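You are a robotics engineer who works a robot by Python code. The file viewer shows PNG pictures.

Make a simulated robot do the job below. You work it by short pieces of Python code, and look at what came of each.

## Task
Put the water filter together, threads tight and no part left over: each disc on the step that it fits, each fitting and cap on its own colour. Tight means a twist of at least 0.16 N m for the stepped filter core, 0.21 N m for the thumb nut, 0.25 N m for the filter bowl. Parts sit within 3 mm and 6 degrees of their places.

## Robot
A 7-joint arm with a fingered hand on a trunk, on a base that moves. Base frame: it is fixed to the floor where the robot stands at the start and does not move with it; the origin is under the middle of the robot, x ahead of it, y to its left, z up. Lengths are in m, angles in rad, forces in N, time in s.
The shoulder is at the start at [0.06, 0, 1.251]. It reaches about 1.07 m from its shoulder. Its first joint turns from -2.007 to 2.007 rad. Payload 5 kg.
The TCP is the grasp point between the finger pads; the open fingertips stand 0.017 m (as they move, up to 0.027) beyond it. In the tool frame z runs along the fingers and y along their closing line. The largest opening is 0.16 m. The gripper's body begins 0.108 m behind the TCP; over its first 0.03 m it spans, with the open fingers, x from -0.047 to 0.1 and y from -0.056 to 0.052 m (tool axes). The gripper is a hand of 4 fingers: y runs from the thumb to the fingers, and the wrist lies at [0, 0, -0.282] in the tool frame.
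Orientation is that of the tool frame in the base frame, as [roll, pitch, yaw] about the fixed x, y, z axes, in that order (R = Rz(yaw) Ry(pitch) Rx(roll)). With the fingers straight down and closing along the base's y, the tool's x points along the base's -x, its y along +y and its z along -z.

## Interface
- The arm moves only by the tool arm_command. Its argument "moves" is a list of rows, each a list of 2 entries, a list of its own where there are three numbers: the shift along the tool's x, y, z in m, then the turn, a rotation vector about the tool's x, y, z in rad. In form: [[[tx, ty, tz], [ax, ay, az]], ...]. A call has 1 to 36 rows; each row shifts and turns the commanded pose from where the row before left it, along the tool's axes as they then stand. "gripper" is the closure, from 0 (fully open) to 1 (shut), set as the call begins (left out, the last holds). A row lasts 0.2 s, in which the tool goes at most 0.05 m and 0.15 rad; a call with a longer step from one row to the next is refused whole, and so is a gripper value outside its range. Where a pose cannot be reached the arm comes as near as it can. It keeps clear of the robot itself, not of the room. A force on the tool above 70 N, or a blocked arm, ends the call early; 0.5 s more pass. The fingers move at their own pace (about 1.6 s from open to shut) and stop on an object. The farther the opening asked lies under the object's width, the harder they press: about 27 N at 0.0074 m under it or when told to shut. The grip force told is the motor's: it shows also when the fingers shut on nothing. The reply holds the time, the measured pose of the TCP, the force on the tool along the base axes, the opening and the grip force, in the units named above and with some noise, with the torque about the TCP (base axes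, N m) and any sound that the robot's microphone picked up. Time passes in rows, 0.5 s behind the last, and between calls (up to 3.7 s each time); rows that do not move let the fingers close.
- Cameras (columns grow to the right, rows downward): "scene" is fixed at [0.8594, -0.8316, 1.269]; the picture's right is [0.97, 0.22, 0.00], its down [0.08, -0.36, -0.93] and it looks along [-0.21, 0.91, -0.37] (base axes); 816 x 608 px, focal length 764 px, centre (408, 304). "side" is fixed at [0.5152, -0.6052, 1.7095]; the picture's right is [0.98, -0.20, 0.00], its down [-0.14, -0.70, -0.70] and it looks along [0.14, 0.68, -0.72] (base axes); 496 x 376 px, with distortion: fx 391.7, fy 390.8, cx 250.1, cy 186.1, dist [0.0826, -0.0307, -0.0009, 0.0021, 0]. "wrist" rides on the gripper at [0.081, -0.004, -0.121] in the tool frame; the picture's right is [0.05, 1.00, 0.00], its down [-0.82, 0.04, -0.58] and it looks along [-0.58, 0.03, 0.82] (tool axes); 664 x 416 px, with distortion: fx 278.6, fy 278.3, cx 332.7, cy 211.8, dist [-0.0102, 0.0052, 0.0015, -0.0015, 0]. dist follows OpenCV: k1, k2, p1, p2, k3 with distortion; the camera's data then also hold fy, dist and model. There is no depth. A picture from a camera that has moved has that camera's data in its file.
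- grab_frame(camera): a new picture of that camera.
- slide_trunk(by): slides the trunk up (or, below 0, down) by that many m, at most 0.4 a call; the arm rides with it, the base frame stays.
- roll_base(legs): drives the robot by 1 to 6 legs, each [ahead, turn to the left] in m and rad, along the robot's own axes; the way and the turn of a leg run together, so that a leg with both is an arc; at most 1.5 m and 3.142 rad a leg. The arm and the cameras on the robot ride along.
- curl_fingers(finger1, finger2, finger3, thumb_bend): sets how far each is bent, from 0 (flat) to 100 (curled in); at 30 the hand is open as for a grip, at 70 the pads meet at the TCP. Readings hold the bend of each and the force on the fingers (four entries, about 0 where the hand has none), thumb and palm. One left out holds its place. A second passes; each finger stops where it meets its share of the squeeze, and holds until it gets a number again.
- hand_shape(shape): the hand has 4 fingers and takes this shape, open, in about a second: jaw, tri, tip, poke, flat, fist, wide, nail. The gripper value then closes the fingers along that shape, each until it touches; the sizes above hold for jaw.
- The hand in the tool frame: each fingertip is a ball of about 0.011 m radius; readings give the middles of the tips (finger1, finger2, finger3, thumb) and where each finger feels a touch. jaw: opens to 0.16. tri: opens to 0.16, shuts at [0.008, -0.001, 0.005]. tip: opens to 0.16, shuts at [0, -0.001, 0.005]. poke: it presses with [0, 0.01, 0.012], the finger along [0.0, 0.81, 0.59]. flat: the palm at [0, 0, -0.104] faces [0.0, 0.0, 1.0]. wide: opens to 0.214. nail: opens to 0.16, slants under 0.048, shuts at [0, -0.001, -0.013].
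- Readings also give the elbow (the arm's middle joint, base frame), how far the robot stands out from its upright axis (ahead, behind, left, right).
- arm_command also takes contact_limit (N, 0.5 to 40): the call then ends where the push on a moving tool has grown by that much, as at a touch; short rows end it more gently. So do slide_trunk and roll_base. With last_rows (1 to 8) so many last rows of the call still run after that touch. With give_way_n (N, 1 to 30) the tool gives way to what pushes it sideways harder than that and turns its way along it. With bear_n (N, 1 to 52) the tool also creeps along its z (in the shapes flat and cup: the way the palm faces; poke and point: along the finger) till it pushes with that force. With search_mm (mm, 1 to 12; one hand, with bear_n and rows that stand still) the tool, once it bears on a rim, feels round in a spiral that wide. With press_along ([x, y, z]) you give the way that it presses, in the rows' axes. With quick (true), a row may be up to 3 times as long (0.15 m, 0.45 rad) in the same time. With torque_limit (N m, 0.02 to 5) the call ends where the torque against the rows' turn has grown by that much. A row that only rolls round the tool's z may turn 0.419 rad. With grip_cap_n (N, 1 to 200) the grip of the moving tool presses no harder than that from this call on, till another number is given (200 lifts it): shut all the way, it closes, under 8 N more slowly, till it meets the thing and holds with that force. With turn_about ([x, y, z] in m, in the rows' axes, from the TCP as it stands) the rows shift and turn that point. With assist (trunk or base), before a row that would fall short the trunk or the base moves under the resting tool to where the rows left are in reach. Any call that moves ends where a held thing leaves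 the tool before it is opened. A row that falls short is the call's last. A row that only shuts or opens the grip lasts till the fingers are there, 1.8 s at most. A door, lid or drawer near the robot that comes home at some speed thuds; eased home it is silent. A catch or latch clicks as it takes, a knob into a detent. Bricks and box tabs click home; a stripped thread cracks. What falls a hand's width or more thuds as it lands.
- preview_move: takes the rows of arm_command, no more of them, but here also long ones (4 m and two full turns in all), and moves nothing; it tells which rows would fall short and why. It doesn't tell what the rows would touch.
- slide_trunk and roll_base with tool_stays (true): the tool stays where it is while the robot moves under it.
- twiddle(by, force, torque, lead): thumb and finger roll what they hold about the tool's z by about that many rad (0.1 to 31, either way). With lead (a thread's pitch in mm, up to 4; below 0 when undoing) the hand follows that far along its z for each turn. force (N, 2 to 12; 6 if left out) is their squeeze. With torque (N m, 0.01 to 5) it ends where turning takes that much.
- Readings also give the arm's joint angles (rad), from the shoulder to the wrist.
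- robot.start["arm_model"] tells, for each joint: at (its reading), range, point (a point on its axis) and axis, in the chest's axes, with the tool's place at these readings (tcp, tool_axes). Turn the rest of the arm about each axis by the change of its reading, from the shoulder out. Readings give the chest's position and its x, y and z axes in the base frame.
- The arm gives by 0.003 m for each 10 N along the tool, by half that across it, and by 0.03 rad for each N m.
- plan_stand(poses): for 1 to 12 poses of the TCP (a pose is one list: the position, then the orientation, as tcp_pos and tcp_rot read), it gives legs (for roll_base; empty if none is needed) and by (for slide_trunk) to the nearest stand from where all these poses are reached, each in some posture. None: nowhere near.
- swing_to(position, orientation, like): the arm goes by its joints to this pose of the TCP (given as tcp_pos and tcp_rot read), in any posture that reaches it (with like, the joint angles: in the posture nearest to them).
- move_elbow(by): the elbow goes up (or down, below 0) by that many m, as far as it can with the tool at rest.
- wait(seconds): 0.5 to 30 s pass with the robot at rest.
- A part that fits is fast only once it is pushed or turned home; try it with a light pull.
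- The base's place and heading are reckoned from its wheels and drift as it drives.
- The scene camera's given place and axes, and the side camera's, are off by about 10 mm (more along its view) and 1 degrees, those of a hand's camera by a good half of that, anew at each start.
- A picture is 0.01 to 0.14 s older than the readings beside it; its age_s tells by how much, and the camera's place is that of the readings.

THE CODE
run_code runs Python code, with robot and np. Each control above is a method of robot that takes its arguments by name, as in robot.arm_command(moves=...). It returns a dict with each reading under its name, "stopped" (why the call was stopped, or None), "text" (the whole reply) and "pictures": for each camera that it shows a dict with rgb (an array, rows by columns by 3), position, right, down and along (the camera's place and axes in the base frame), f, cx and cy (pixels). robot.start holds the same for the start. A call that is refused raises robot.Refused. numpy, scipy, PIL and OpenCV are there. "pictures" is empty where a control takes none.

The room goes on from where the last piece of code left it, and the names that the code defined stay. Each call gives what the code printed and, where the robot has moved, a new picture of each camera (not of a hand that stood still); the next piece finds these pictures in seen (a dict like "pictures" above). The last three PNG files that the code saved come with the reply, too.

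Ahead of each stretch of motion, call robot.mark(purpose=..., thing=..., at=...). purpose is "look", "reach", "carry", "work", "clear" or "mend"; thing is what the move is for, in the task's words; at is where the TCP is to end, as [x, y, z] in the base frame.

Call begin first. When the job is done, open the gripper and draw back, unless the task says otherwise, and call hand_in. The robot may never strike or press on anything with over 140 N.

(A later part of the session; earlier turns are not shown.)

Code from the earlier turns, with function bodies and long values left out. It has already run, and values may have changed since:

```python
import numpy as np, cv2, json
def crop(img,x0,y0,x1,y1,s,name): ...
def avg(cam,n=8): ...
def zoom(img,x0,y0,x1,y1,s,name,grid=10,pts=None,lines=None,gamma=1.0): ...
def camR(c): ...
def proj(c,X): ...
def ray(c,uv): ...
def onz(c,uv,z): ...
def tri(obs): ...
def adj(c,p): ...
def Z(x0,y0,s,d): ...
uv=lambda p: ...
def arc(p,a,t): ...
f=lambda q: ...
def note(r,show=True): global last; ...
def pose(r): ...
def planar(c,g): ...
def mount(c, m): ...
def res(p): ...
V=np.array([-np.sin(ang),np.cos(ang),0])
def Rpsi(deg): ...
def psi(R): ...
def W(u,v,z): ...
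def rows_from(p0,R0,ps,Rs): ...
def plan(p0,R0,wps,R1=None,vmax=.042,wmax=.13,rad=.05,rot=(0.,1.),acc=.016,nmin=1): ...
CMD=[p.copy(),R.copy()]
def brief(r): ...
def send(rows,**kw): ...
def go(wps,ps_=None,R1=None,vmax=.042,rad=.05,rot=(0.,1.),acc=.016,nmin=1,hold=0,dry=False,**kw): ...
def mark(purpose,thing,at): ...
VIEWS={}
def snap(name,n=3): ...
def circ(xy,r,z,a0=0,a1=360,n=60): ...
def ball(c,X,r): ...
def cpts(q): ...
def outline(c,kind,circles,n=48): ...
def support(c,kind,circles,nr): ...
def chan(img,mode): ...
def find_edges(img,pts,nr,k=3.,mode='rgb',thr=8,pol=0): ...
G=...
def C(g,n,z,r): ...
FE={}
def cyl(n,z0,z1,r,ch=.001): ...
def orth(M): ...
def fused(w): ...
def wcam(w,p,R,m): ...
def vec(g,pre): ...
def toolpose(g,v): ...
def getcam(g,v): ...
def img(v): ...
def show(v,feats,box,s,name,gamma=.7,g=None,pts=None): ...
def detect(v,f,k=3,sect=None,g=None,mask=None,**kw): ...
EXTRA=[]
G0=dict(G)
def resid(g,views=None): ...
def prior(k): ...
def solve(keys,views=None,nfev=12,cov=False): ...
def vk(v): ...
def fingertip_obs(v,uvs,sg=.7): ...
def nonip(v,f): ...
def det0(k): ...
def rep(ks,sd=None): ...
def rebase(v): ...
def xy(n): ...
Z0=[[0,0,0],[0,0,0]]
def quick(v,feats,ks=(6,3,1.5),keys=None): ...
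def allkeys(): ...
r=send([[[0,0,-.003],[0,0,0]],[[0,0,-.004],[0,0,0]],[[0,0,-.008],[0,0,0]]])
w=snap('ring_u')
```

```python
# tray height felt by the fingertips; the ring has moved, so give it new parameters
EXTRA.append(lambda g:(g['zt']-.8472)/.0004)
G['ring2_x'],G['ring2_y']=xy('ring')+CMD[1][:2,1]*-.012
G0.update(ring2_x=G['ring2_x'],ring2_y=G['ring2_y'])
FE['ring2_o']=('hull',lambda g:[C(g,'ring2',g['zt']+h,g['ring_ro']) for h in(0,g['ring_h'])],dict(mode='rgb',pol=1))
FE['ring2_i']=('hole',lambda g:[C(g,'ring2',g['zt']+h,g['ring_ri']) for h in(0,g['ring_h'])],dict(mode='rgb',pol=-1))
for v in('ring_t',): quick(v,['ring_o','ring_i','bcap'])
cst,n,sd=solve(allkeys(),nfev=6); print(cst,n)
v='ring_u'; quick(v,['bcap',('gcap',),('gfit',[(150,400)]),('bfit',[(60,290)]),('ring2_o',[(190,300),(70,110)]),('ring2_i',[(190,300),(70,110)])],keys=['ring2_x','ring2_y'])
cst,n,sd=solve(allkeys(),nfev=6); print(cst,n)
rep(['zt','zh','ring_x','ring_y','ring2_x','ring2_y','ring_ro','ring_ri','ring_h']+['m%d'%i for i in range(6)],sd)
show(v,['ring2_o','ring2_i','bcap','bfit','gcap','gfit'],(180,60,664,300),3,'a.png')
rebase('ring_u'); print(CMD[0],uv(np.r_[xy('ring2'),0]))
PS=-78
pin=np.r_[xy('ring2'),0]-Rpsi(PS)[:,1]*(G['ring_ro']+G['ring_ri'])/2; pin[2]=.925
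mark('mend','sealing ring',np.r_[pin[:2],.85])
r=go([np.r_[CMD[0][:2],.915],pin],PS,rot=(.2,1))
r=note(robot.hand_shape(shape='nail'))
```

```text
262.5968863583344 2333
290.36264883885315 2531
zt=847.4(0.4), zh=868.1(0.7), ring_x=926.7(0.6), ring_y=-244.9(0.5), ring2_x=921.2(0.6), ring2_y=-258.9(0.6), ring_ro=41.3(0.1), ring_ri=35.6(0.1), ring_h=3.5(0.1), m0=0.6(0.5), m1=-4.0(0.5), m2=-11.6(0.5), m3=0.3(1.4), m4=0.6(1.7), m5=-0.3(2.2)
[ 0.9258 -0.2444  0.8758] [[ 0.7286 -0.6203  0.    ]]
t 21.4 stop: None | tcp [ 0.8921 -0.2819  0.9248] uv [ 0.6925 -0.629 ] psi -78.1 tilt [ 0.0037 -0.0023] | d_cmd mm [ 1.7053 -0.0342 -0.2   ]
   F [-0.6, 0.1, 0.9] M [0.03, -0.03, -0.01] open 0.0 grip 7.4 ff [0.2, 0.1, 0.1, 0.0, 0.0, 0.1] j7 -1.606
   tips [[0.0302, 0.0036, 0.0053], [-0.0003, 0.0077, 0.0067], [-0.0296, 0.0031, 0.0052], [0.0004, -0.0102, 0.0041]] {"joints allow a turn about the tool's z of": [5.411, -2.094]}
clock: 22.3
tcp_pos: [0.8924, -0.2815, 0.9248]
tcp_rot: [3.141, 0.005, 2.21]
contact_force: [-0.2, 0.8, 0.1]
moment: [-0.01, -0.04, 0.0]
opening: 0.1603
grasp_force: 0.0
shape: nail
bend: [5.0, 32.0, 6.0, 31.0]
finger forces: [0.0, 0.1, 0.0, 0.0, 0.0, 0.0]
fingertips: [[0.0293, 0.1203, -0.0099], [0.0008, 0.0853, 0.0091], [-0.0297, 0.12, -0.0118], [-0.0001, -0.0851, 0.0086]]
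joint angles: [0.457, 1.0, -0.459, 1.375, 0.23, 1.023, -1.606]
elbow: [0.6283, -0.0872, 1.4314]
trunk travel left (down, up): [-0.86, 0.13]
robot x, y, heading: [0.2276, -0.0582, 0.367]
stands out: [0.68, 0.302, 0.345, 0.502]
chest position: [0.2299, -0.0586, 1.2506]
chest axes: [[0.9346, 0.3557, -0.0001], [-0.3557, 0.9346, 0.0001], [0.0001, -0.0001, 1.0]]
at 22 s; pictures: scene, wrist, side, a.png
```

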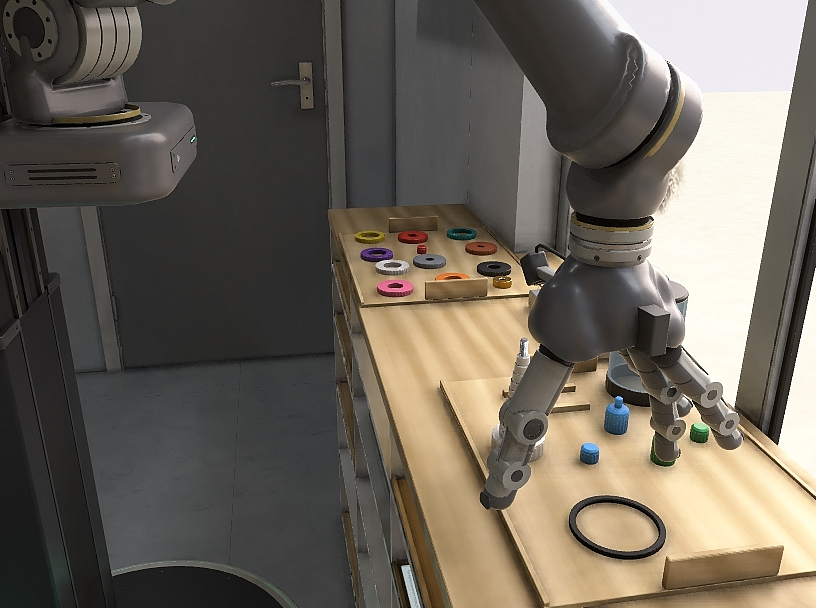

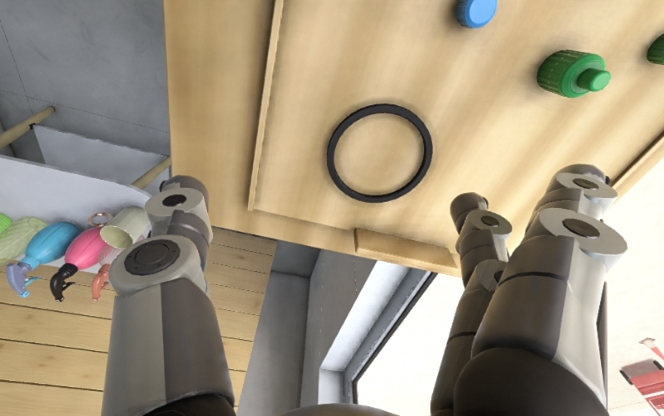

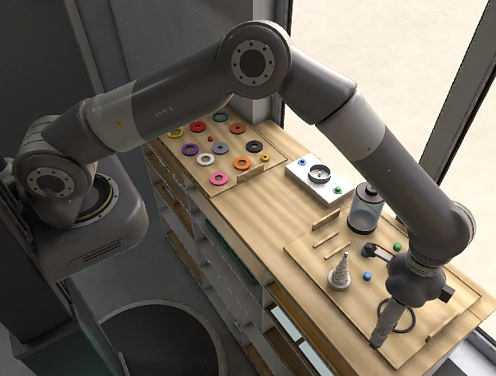

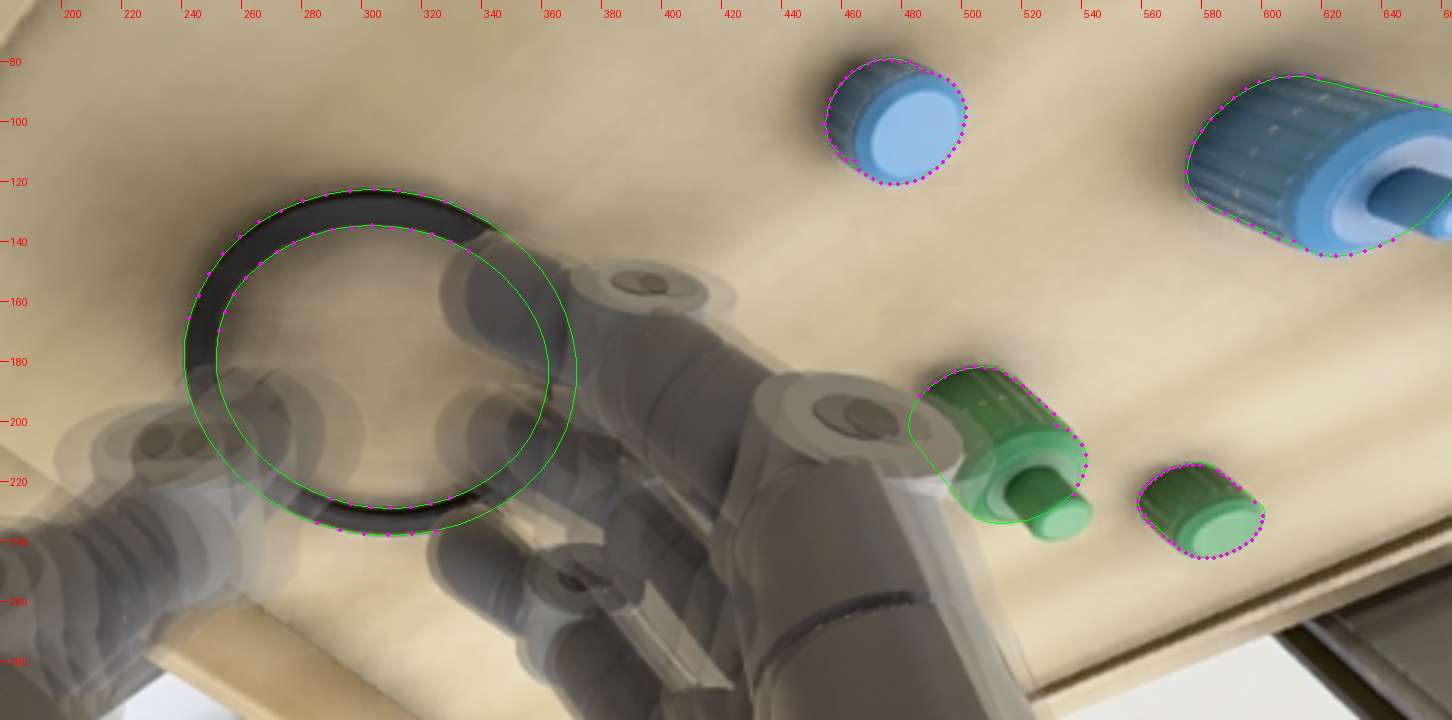

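```python
w=snap('ring_n0')
quick('ring_n0',['ring2_o','ring2_i',('bcap',[(-30,200)]),('gfit',[(50,300)])])
rebase('ring_n0')
pin[2]=.888
r=go([pin],PS,nmin=5,hold=2,gripper=0.9,grip_cap_n=20)
print(r['text'])
w=snap('ring_n1')
s_,_=avg('scene',3); zoom(s_['rgb'],480,330,780,580,4,'a.png',grid=20,gamma=.7)
zoom(w['rgb'],200,90,560,330,4,'b.png',grid=20,gamma=.6)
```

```text
t 24.9 stop: None | tcp [ 0.8903 -0.2826  0.8885] uv [ 0.6906 -0.6289] psi -78.1 tilt [-0.0073  0.0021] | d_cmd mm [-0.0947 -0.7342  0.5   ]
   F [1.1, 0.0, -0.1] M [0.01, 0.04, 0.01] open 0.0227 grip 0.1 ff [0.0, 0.0, 0.0, 0.0, 0.0, 0.0] j7 -1.616
   tips [[0.0296, 0.123, -0.0131], [0.001, 0.0188, -0.0113], [-0.0298, 0.1244, -0.0154], [-0.0009, -0.0283, -0.0143]] {'mean force': [0.0, -0.01, -0.1], "joints allow a turn about the tool's z of": [5.236, -2.094]}
clock: 24.9
tcp_pos: [0.8903, -0.2826, 0.8885]
tcp_rot: [-3.137, -0.006, 2.21]
contact_force: [1.1, 0.0, -0.1]
mean force: [0.0, -0.01, -0.1]
moment: [0.01, 0.04, 0.01]
opening: 0.0227
grasp_force: 0.1
shape: nail
bend: [2.0, 71.0, 1.0, 53.0]
finger forces: [0.0, 0.0, 0.0, 0.0, 0.0, 0.0]
fingertips: [[0.0296, 0.123, -0.0131], [0.001, 0.0188, -0.0113], [-0.0298, 0.1244, -0.0154], [-0.0009, -0.0283, -0.0143]]
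joint angles: [0.468, 1.073, -0.454, 1.346, 0.272, 0.997, -1.616]
elbow: [0.6396, -0.0875, 1.404]
joints allow a turn about the tool's z of: [5.236, -2.094]
trunk travel left (down, up): [-0.86, 0.13]
robot x, y, heading: [0.2276, -0.0582, 0.367]
stands out: [0.683, 0.302, 0.345, 0.507]
chest position: [0.2297, -0.0597, 1.2526]
chest axes: [[0.9346, 0.3557, -0.0001], [-0.3557, 0.9346, 0.0002], [0.0001, -0.0001, 1.0]]
at 25 s; pictures: scene, wrist, side, a.png, b.png
```

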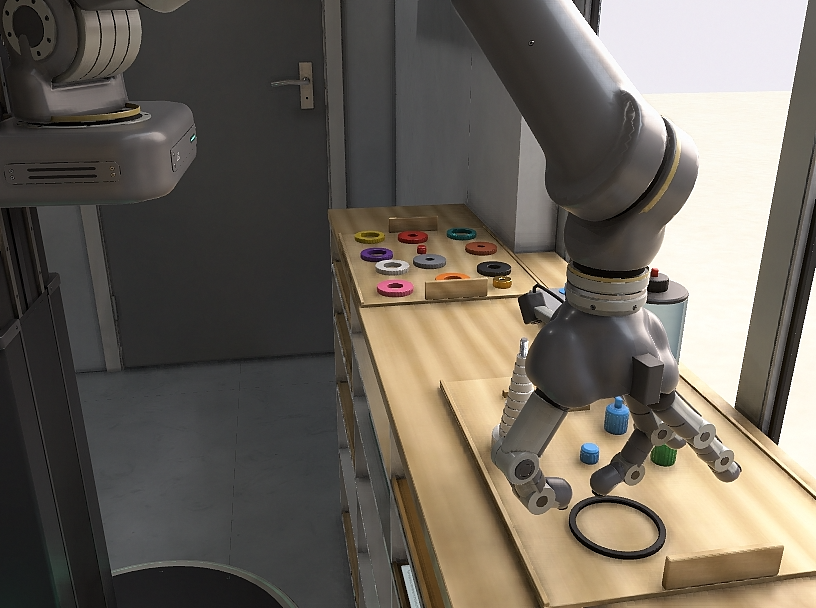

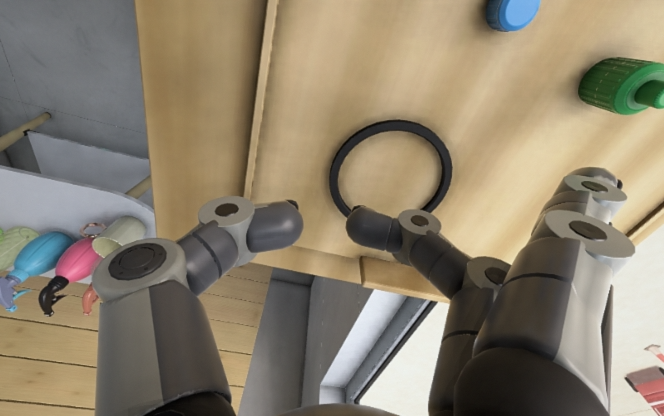

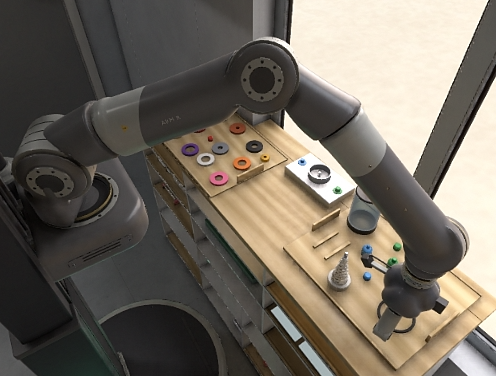

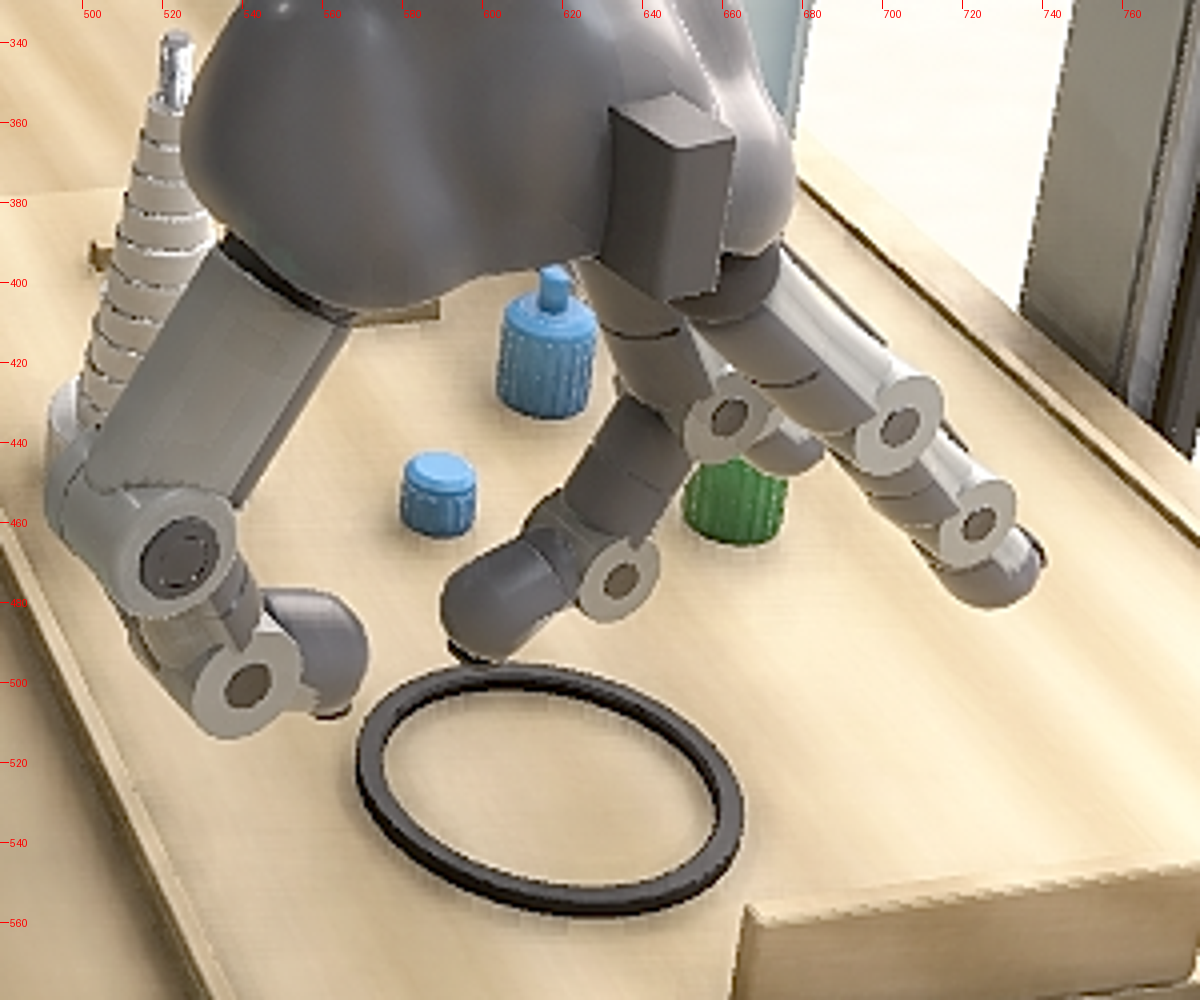

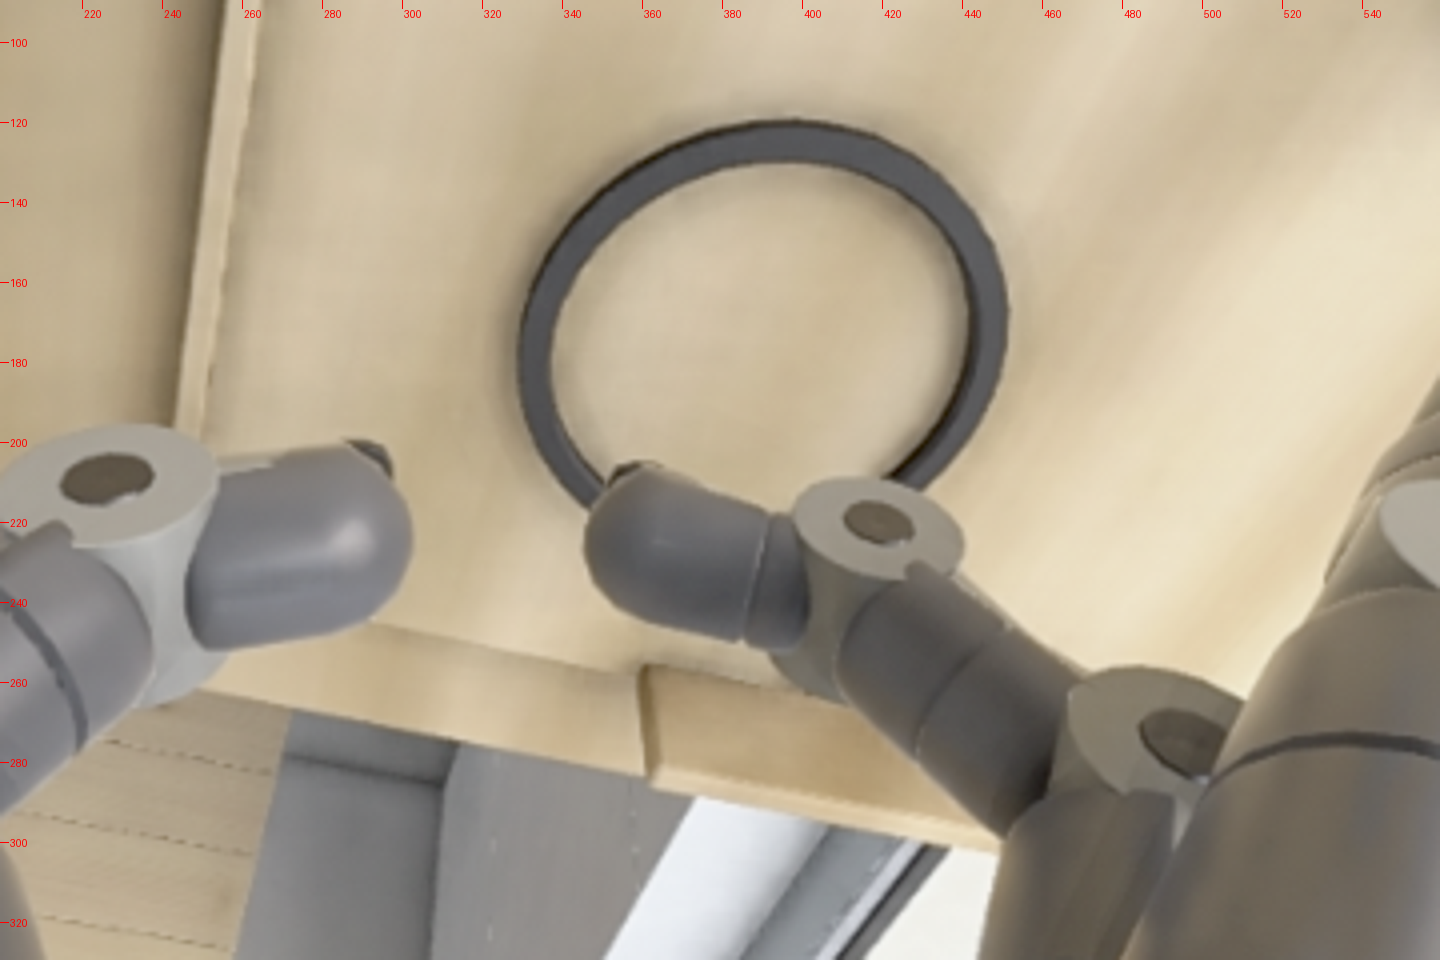

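```python
quick('ring_n1',[('ring2_o',[(150,410)]),('ring2_i',[(150,410)]),('bcap',[(-30,200)]),('gfit',[(50,300)])])
cst,n,sd=solve(allkeys(),nfev=5); print(cst,n)
rep(['zt','zh','ring2_x','ring2_y','ring_ro','ring_ri','ring_h']+['m%d'%i for i in range(6)],sd)
rebase('ring_n1'); print(CMD[0],CMD[1][:2,2])
Rt=Rpsi(PS)
pin=np.r_[xy('ring2'),0]-Rt[:,1]*((G['ring_ro']+G['ring_ri'])/2-.003); pin[2]=.852
r=go([pin],PS,acc=.01)
w=snap('ring_n2')
r=send([Z0]*6,bear_n=3)
print(r['text'])
w=snap('ring_n3')
s_,_=avg('scene',3); zoom(s_['rgb'],480,400,780,580,4,'a.png',grid=20,gamma=.7)
zoom(w['rgb'],200,90,560,330,4,'b.png',grid=20,gamma=.6)
```

```text
316.91183493143177 2833
zt=847.3(0.4), zh=868.1(0.7), ring2_x=921.0(0.5), ring2_y=-259.0(0.5), ring_ro=41.3(0.1), ring_ri=35.6(0.1), ring_h=3.4(0.1), m0=0.6(0.4), m1=-3.5(0.5), m2=-11.5(0.5), m3=2.1(1.3), m4=1.3(1.7), m5=-0.9(2.1)
[ 0.8895 -0.2833  0.8883] [-0.0068  0.003 ]
t 26.1 stop: None | tcp [ 0.8925 -0.2799  0.8524] uv [ 0.6937 -0.6274] psi -78.0 tilt [0.0001 0.0076] | d_cmd mm [-0.1298  0.3189  0.4   ]
   F [-0.6, 0.0, 0.5] M [0.0, 0.0, 0.0] open 0.0164 grip 0.1 ff [0.0, 0.0, 0.0, 0.0, 0.1, 0.1] j7 -1.602
   tips [[0.0304, 0.1215, -0.0122], [-0.0001, 0.0179, -0.0118], [-0.0305, 0.1246, -0.0144], [0.0002, -0.0212, -0.0142]] {"joints allow a turn about the tool's z of": [5.236, -2.094]}
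t 27.8 stop: None | tcp [ 0.8928 -0.2809  0.845 ] uv [ 0.6936 -0.6284] psi -78.0 tilt [0.0001 0.0076] | d_cmd mm [ 0.1702 -0.6811 -7.    ]
   F [-0.7, -0.7, -0.2] M [0.03, 0.0, 0.0] open 0.0165 grip 0.1 ff [0.0, 0.1, 0.0, 0.1, 0.0, 0.0] j7 -1.6
   tips [[0.0301, 0.1229, -0.0129], [-0.0001, 0.0179, -0.0118], [-0.0305, 0.1246, -0.0144], [0.0002, -0.0212, -0.0142]] {'mean force': [0.25, 0.0, -0.39], "joints allow a turn about the tool's z of": [5.236, -2.094]}
clock: 27.8
tcp_pos: [0.8928, -0.2809, 0.845]
tcp_rot: [3.137, -0.006, 2.212]
contact_force: [-0.7, -0.7, -0.2]
mean force: [0.25, 0.0, -0.39]
moment: [0.03, 0.0, 0.0]
opening: 0.0165
grasp_force: 0.1
shape: nail
bend: [2.0, 71.0, 1.0, 57.0]
finger forces: [0.0, 0.1, 0.0, 0.1, 0.0, 0.0]
fingertips: [[0.0301, 0.1229, -0.0129], [-0.0001, 0.0179, -0.0118], [-0.0305, 0.1246, -0.0144], [0.0002, -0.0212, -0.0142]]
joint angles: [0.487, 1.147, -0.421, 1.316, 0.309, 0.929, -1.6]
elbow: [0.6499, -0.0995, 1.3801]
joints allow a turn about the tool's z of: [5.236, -2.094]
trunk travel left (down, up): [-0.86, 0.13]
robot x, y, heading: [0.2276, -0.0582, 0.367]
stands out: [0.686, 0.302, 0.345, 0.505]
chest position: [0.2296, -0.0596, 1.2526]
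chest axes: [[0.9346, 0.3557, -0.0001], [-0.3557, 0.9346, 0.0001], [0.0001, -0.0001, 1.0]]
at 28 s; pictures: scene, wrist, side, a.png, b.png
```

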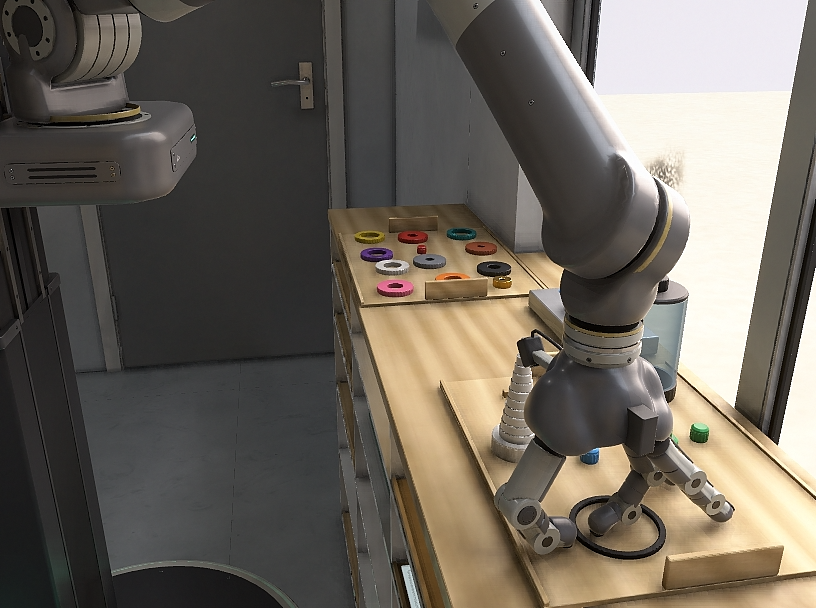

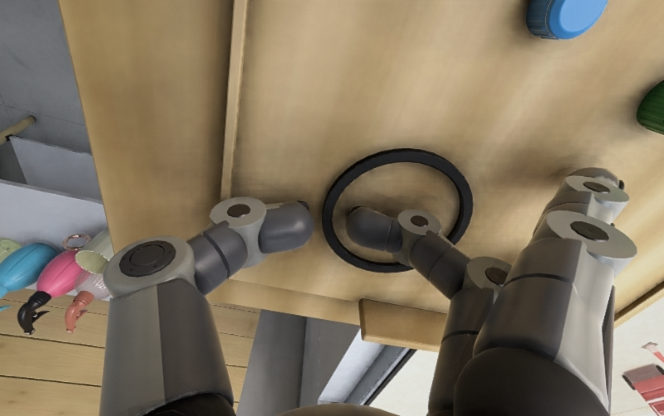

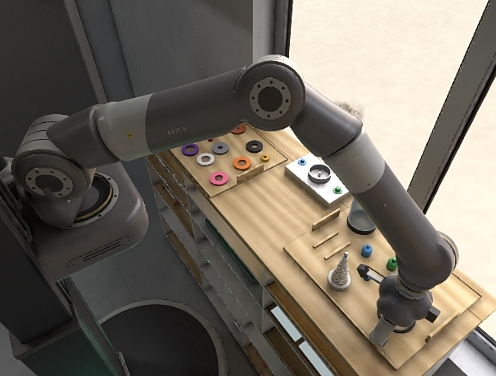

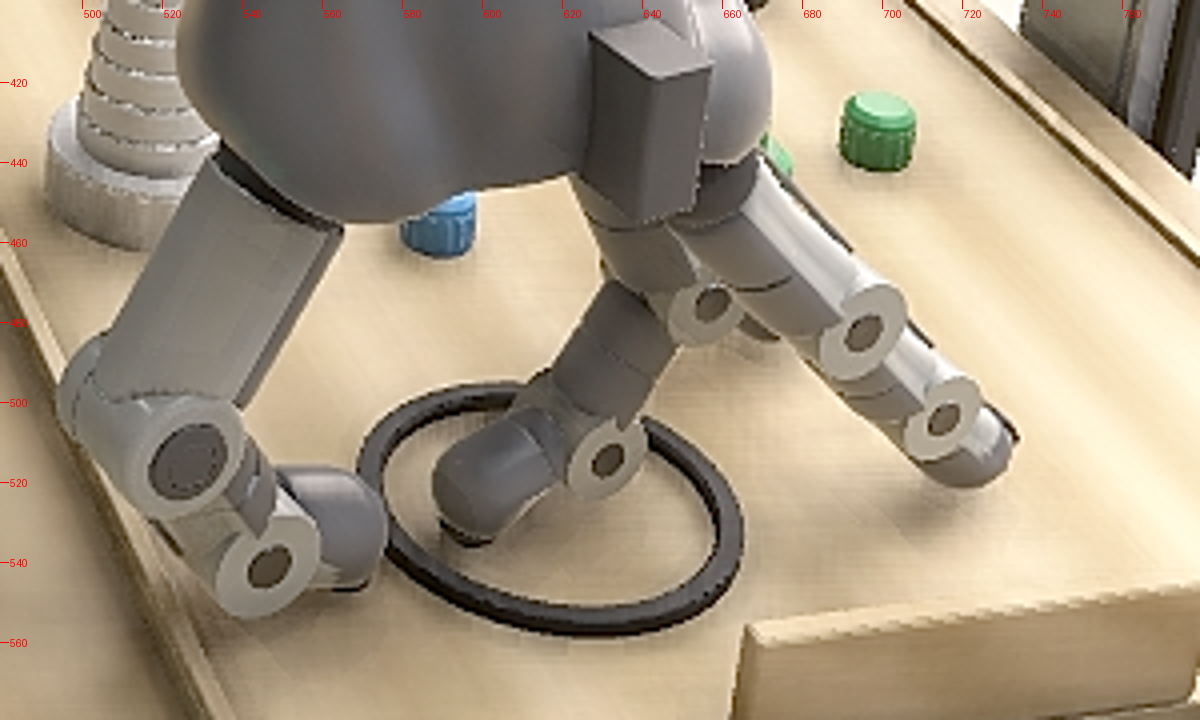

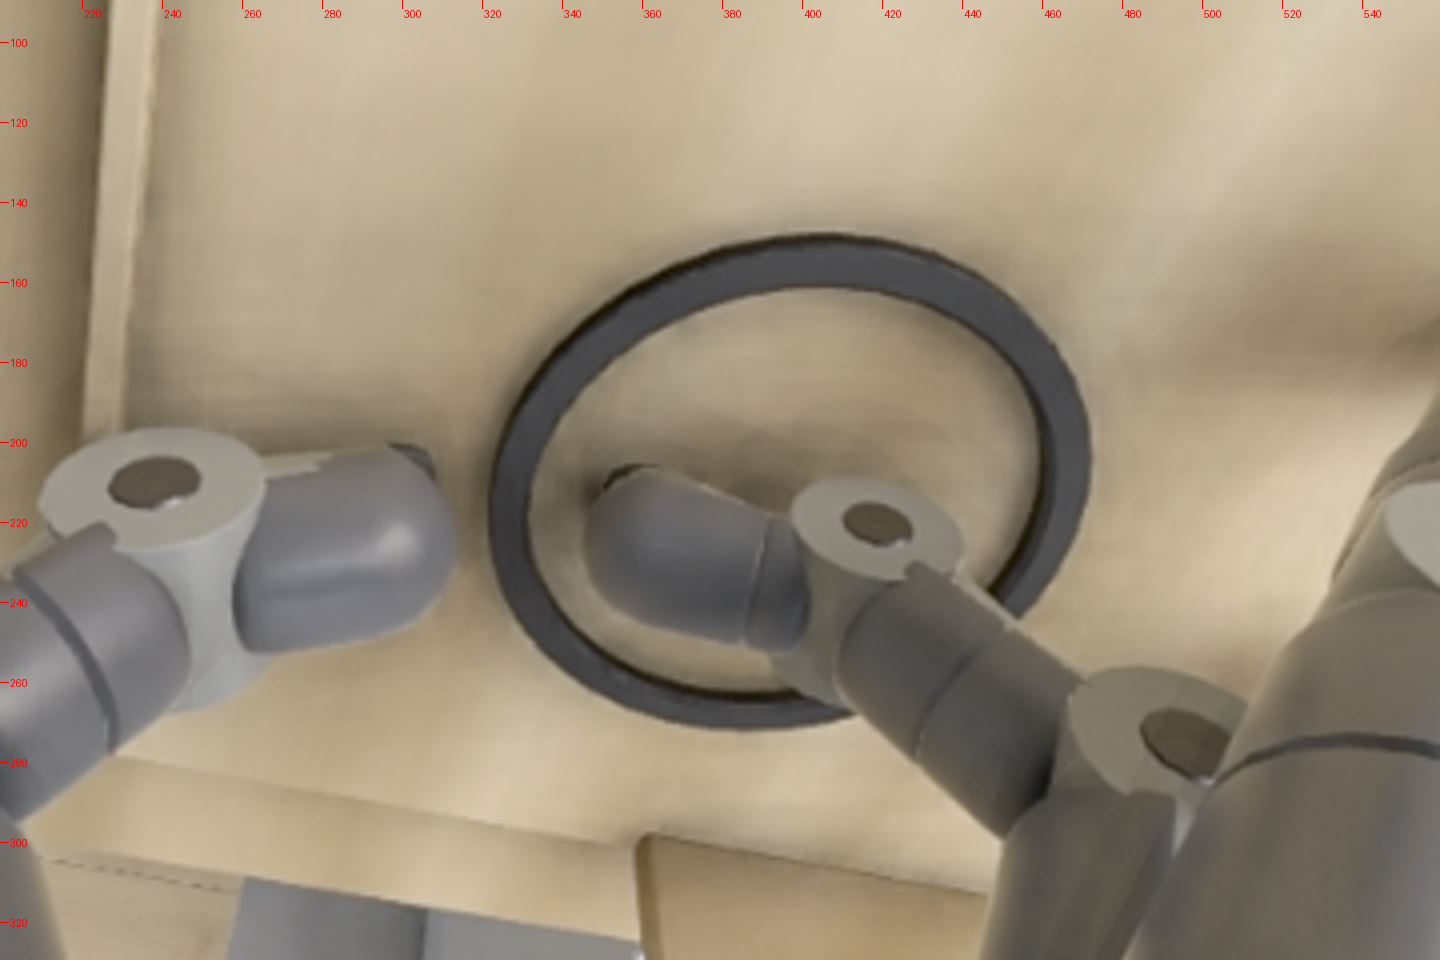

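```python
r=send([Z0]*5,bear_n=3)
w=snap('ring_n4')
s_,_=avg('scene',3); zoom(s_['rgb'],480,400,780,580,4,'a.png',grid=20,gamma=.7)
zoom(w['rgb'],200,90,560,330,4,'b.png',grid=20,gamma=.6)
```

```text
t 29.1 stop: None | tcp [ 0.892  -0.2796  0.8435] uv [ 0.6934 -0.6269] psi -78.0 tilt [-0.0003  0.0048] | d_cmd mm [-0.8  1.3 -1.5]
   F [-0.3, -0.3, 3.4] M [-0.03, 0.05, -0.02] open 0.0165 grip 0.0 ff [0.1, 0.7, 0.0, 0.0, 2.8, 0.0] j7 -1.599
   tips [[0.0301, 0.1229, -0.0129], [-0.0001, 0.0179, -0.0118], [-0.0305, 0.1246, -0.0144], [0.0002, -0.0212, -0.0142]] {'mean force': [-0.28, -0.03, 2.15], 'touch': [None, [-0.0002, 0.0179, -0.0026], None, [-0.0004, -0.0216, -0.0023]], "joints allow a turn about the tool's z of": [5.236, -2.094]}
at 29 s; pictures: scene, wrist, side, a.png, b.png
```

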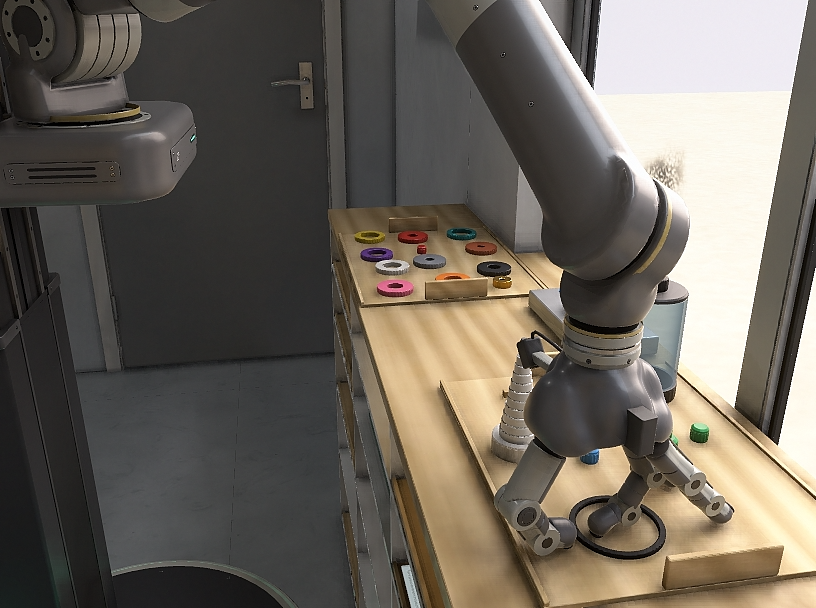

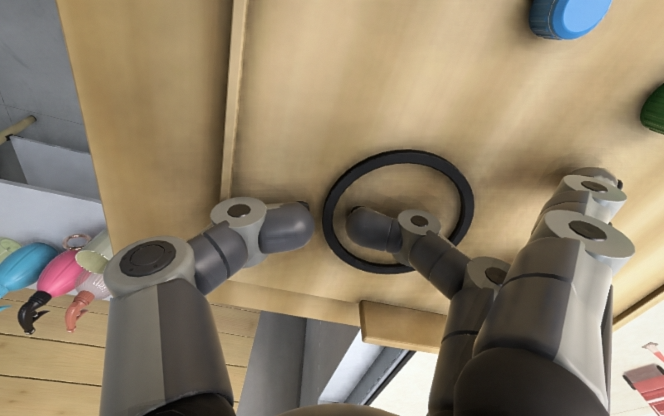

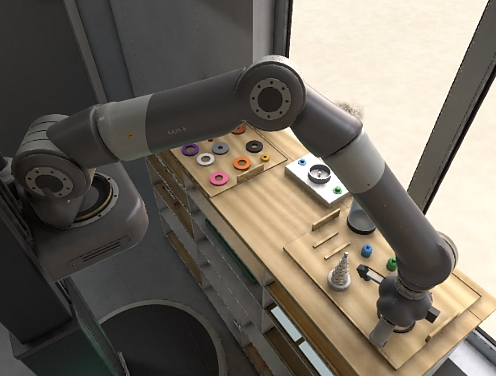

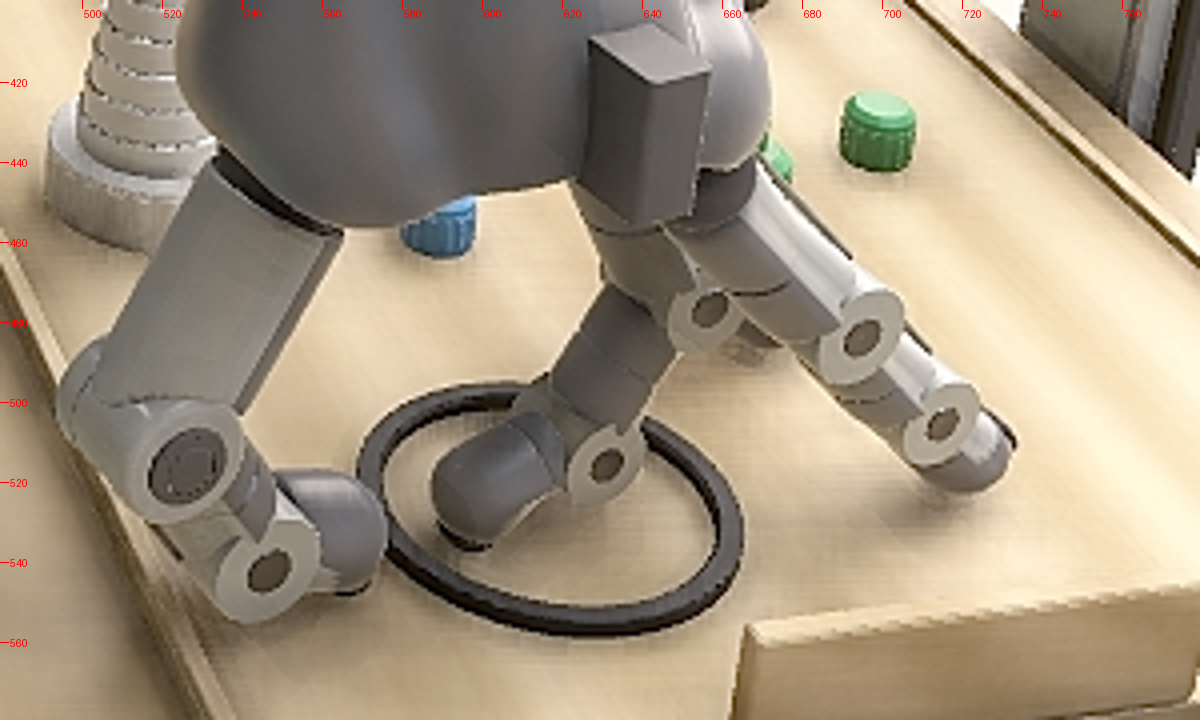

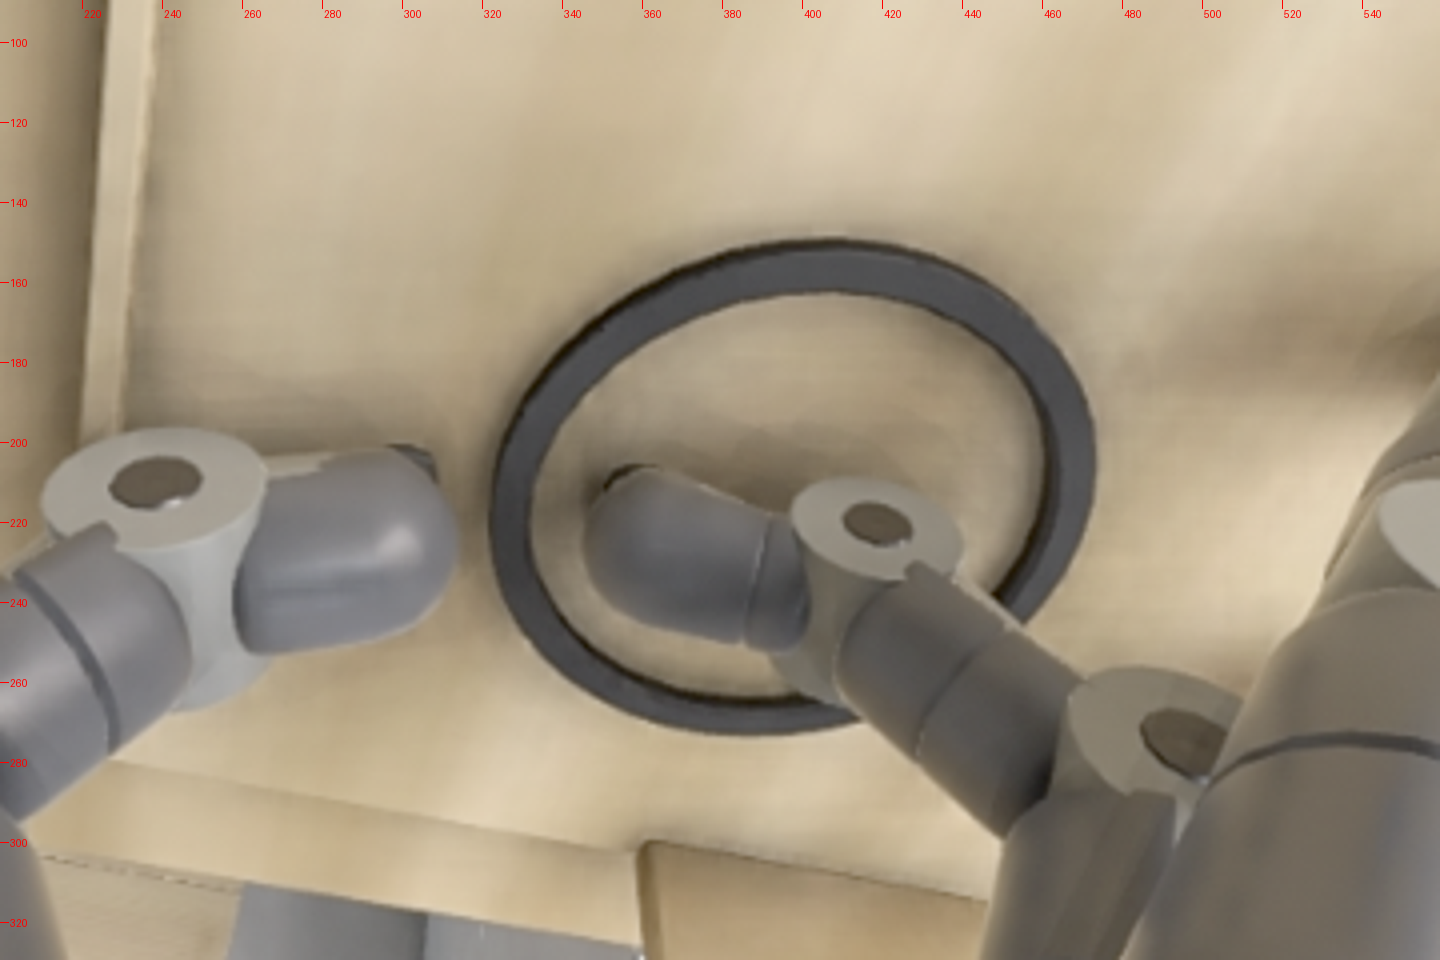

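```python
r=send([Z0]*7,bear_n=3,gripper=1.0,grip_cap_n=5)
w=snap('ring_n5')
s_,_=avg('scene',3); zoom(s_['rgb'],480,400,780,580,4,'a.png',grid=20,gamma=.7)
zoom(w['rgb'],200,90,560,330,4,'b.png',grid=20,gamma=.6)
```

```text
t 30.8 stop: None | tcp [ 0.8947 -0.279   0.8456] uv [ 0.6961 -0.6275] psi -77.9 tilt [0.0181 0.0085] | d_cmd mm [2.7 0.6 2.1]
   F [0.8, 2.4, 5.3] M [0.38, -0.49, 0.1] open 0.0 grip 5.0 ff [2.5, 3.9, 2.8, 0.0, 2.9, 0.1] j7 -1.606
   tips [[0.0304, 0.1163, -0.007], [0.0002, 0.0088, -0.0122], [-0.0293, 0.1162, -0.0072], [-0.0006, -0.0138, -0.0137]] {'mean force': [0.21, 0.09, 3.4], 'touch': [[0.0296, 0.1163, 0.0011], [-0.0013, 0.0014, -0.0035], [-0.0301, 0.1158, 0.0023], [-0.001, -0.0048, -0.0071]], "joints allow a turn about the tool's z of": [5.236, -2.094]}
at 31 s; pictures: scene, wrist, side, a.png, b.png
```

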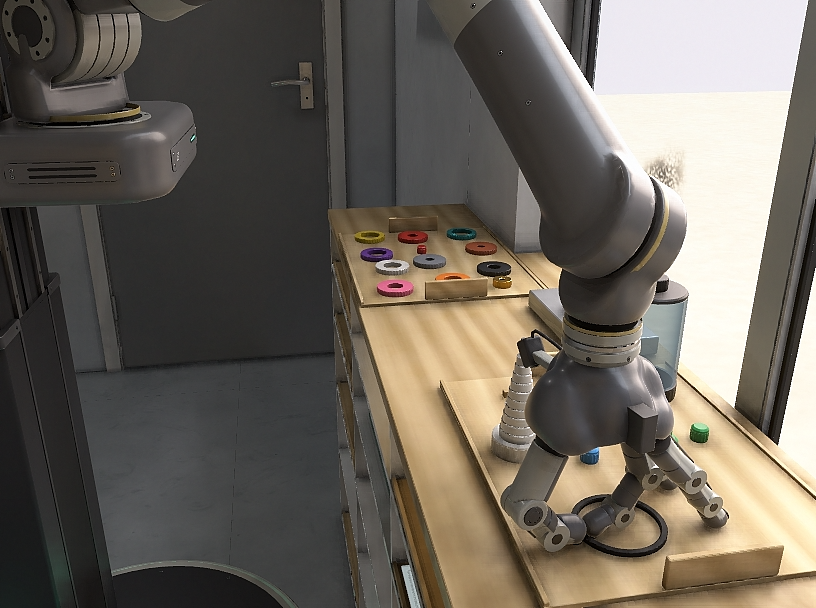

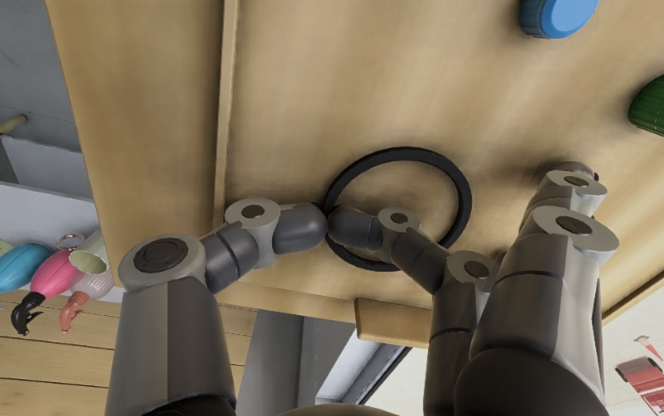

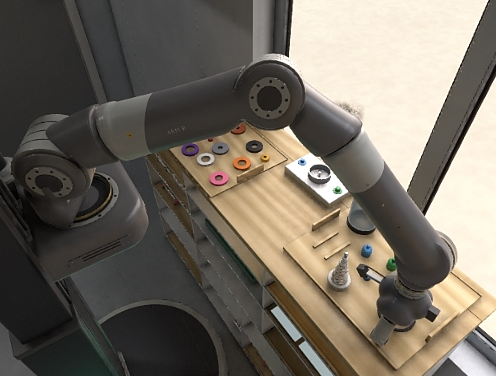

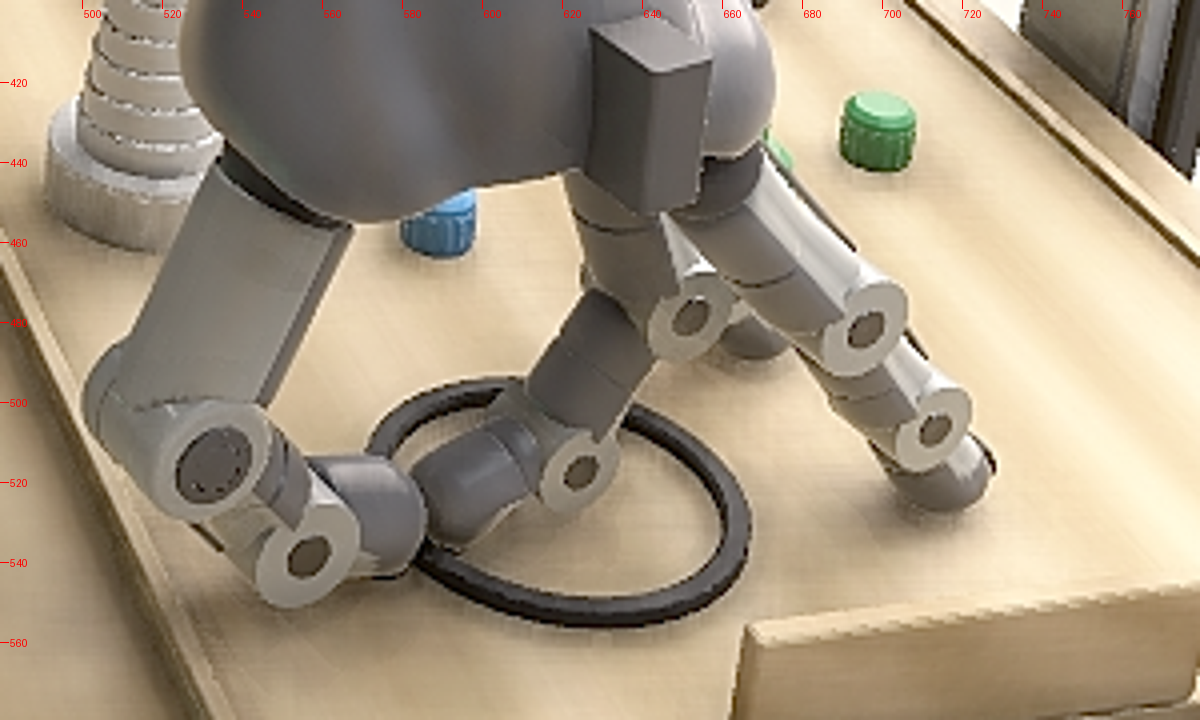

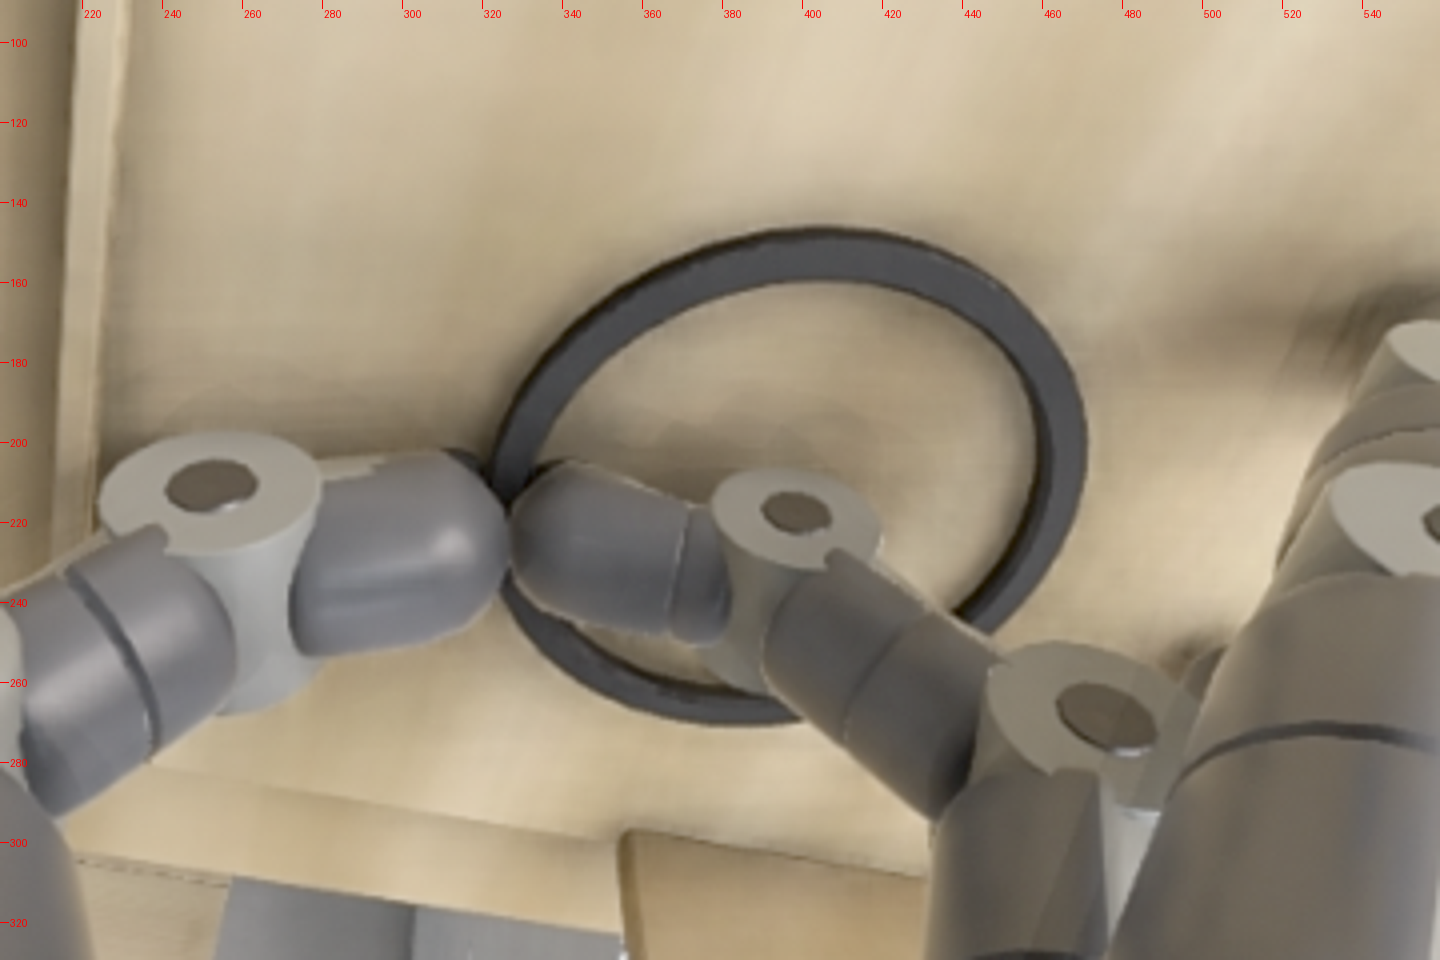

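```python
mark('carry','sealing ring',np.r_[xy('stud')-.038*V[:2],.89])
CMD[0],CMD[1]=fused(VIEWS['ring_n5']); CMD[1]=VIEWS['ring_n4']['tcp'][1]
r=send([[[0,0,-.004],[0,0,0]]]+[[[0,0,-.008],[0,0,0]]]*3)
w=snap('ring_n6')
s_,_=avg('scene',3); zoom(s_['rgb'],480,400,780,580,4,'a.png',grid=20,gamma=.7)
zoom(w['rgb'],200,90,560,330,4,'b.png',grid=20,gamma=.6)
```

```text
t 32.0 stop: None | tcp [ 0.8922 -0.2811  0.8705] uv [ 0.693  -0.6284] psi -77.9 tilt [0.0033 0.005 ] | d_cmd mm [-2.1623 -2.5476 -3.0919]
   F [-0.4, -0.1, -0.9] M [-0.01, -0.01, -0.02] open 0.0 grip 5.1 ff [0.1, 4.5, 0.1, 0.0, 3.4, 0.0] j7 -1.604
   tips [[0.0296, 0.1115, -0.0046], [0.0002, 0.0088, -0.0122], [-0.0303, 0.1072, -0.0006], [-0.0006, -0.0138, -0.0137]] {'touch': [None, [-0.0009, 0.002, -0.004], None, [-0.0001, -0.0051, -0.0063]], "joints allow a turn about the tool's z of": [5.236, -2.094]}
at 32 s; pictures: scene, wrist, side, a.png, b.png
```

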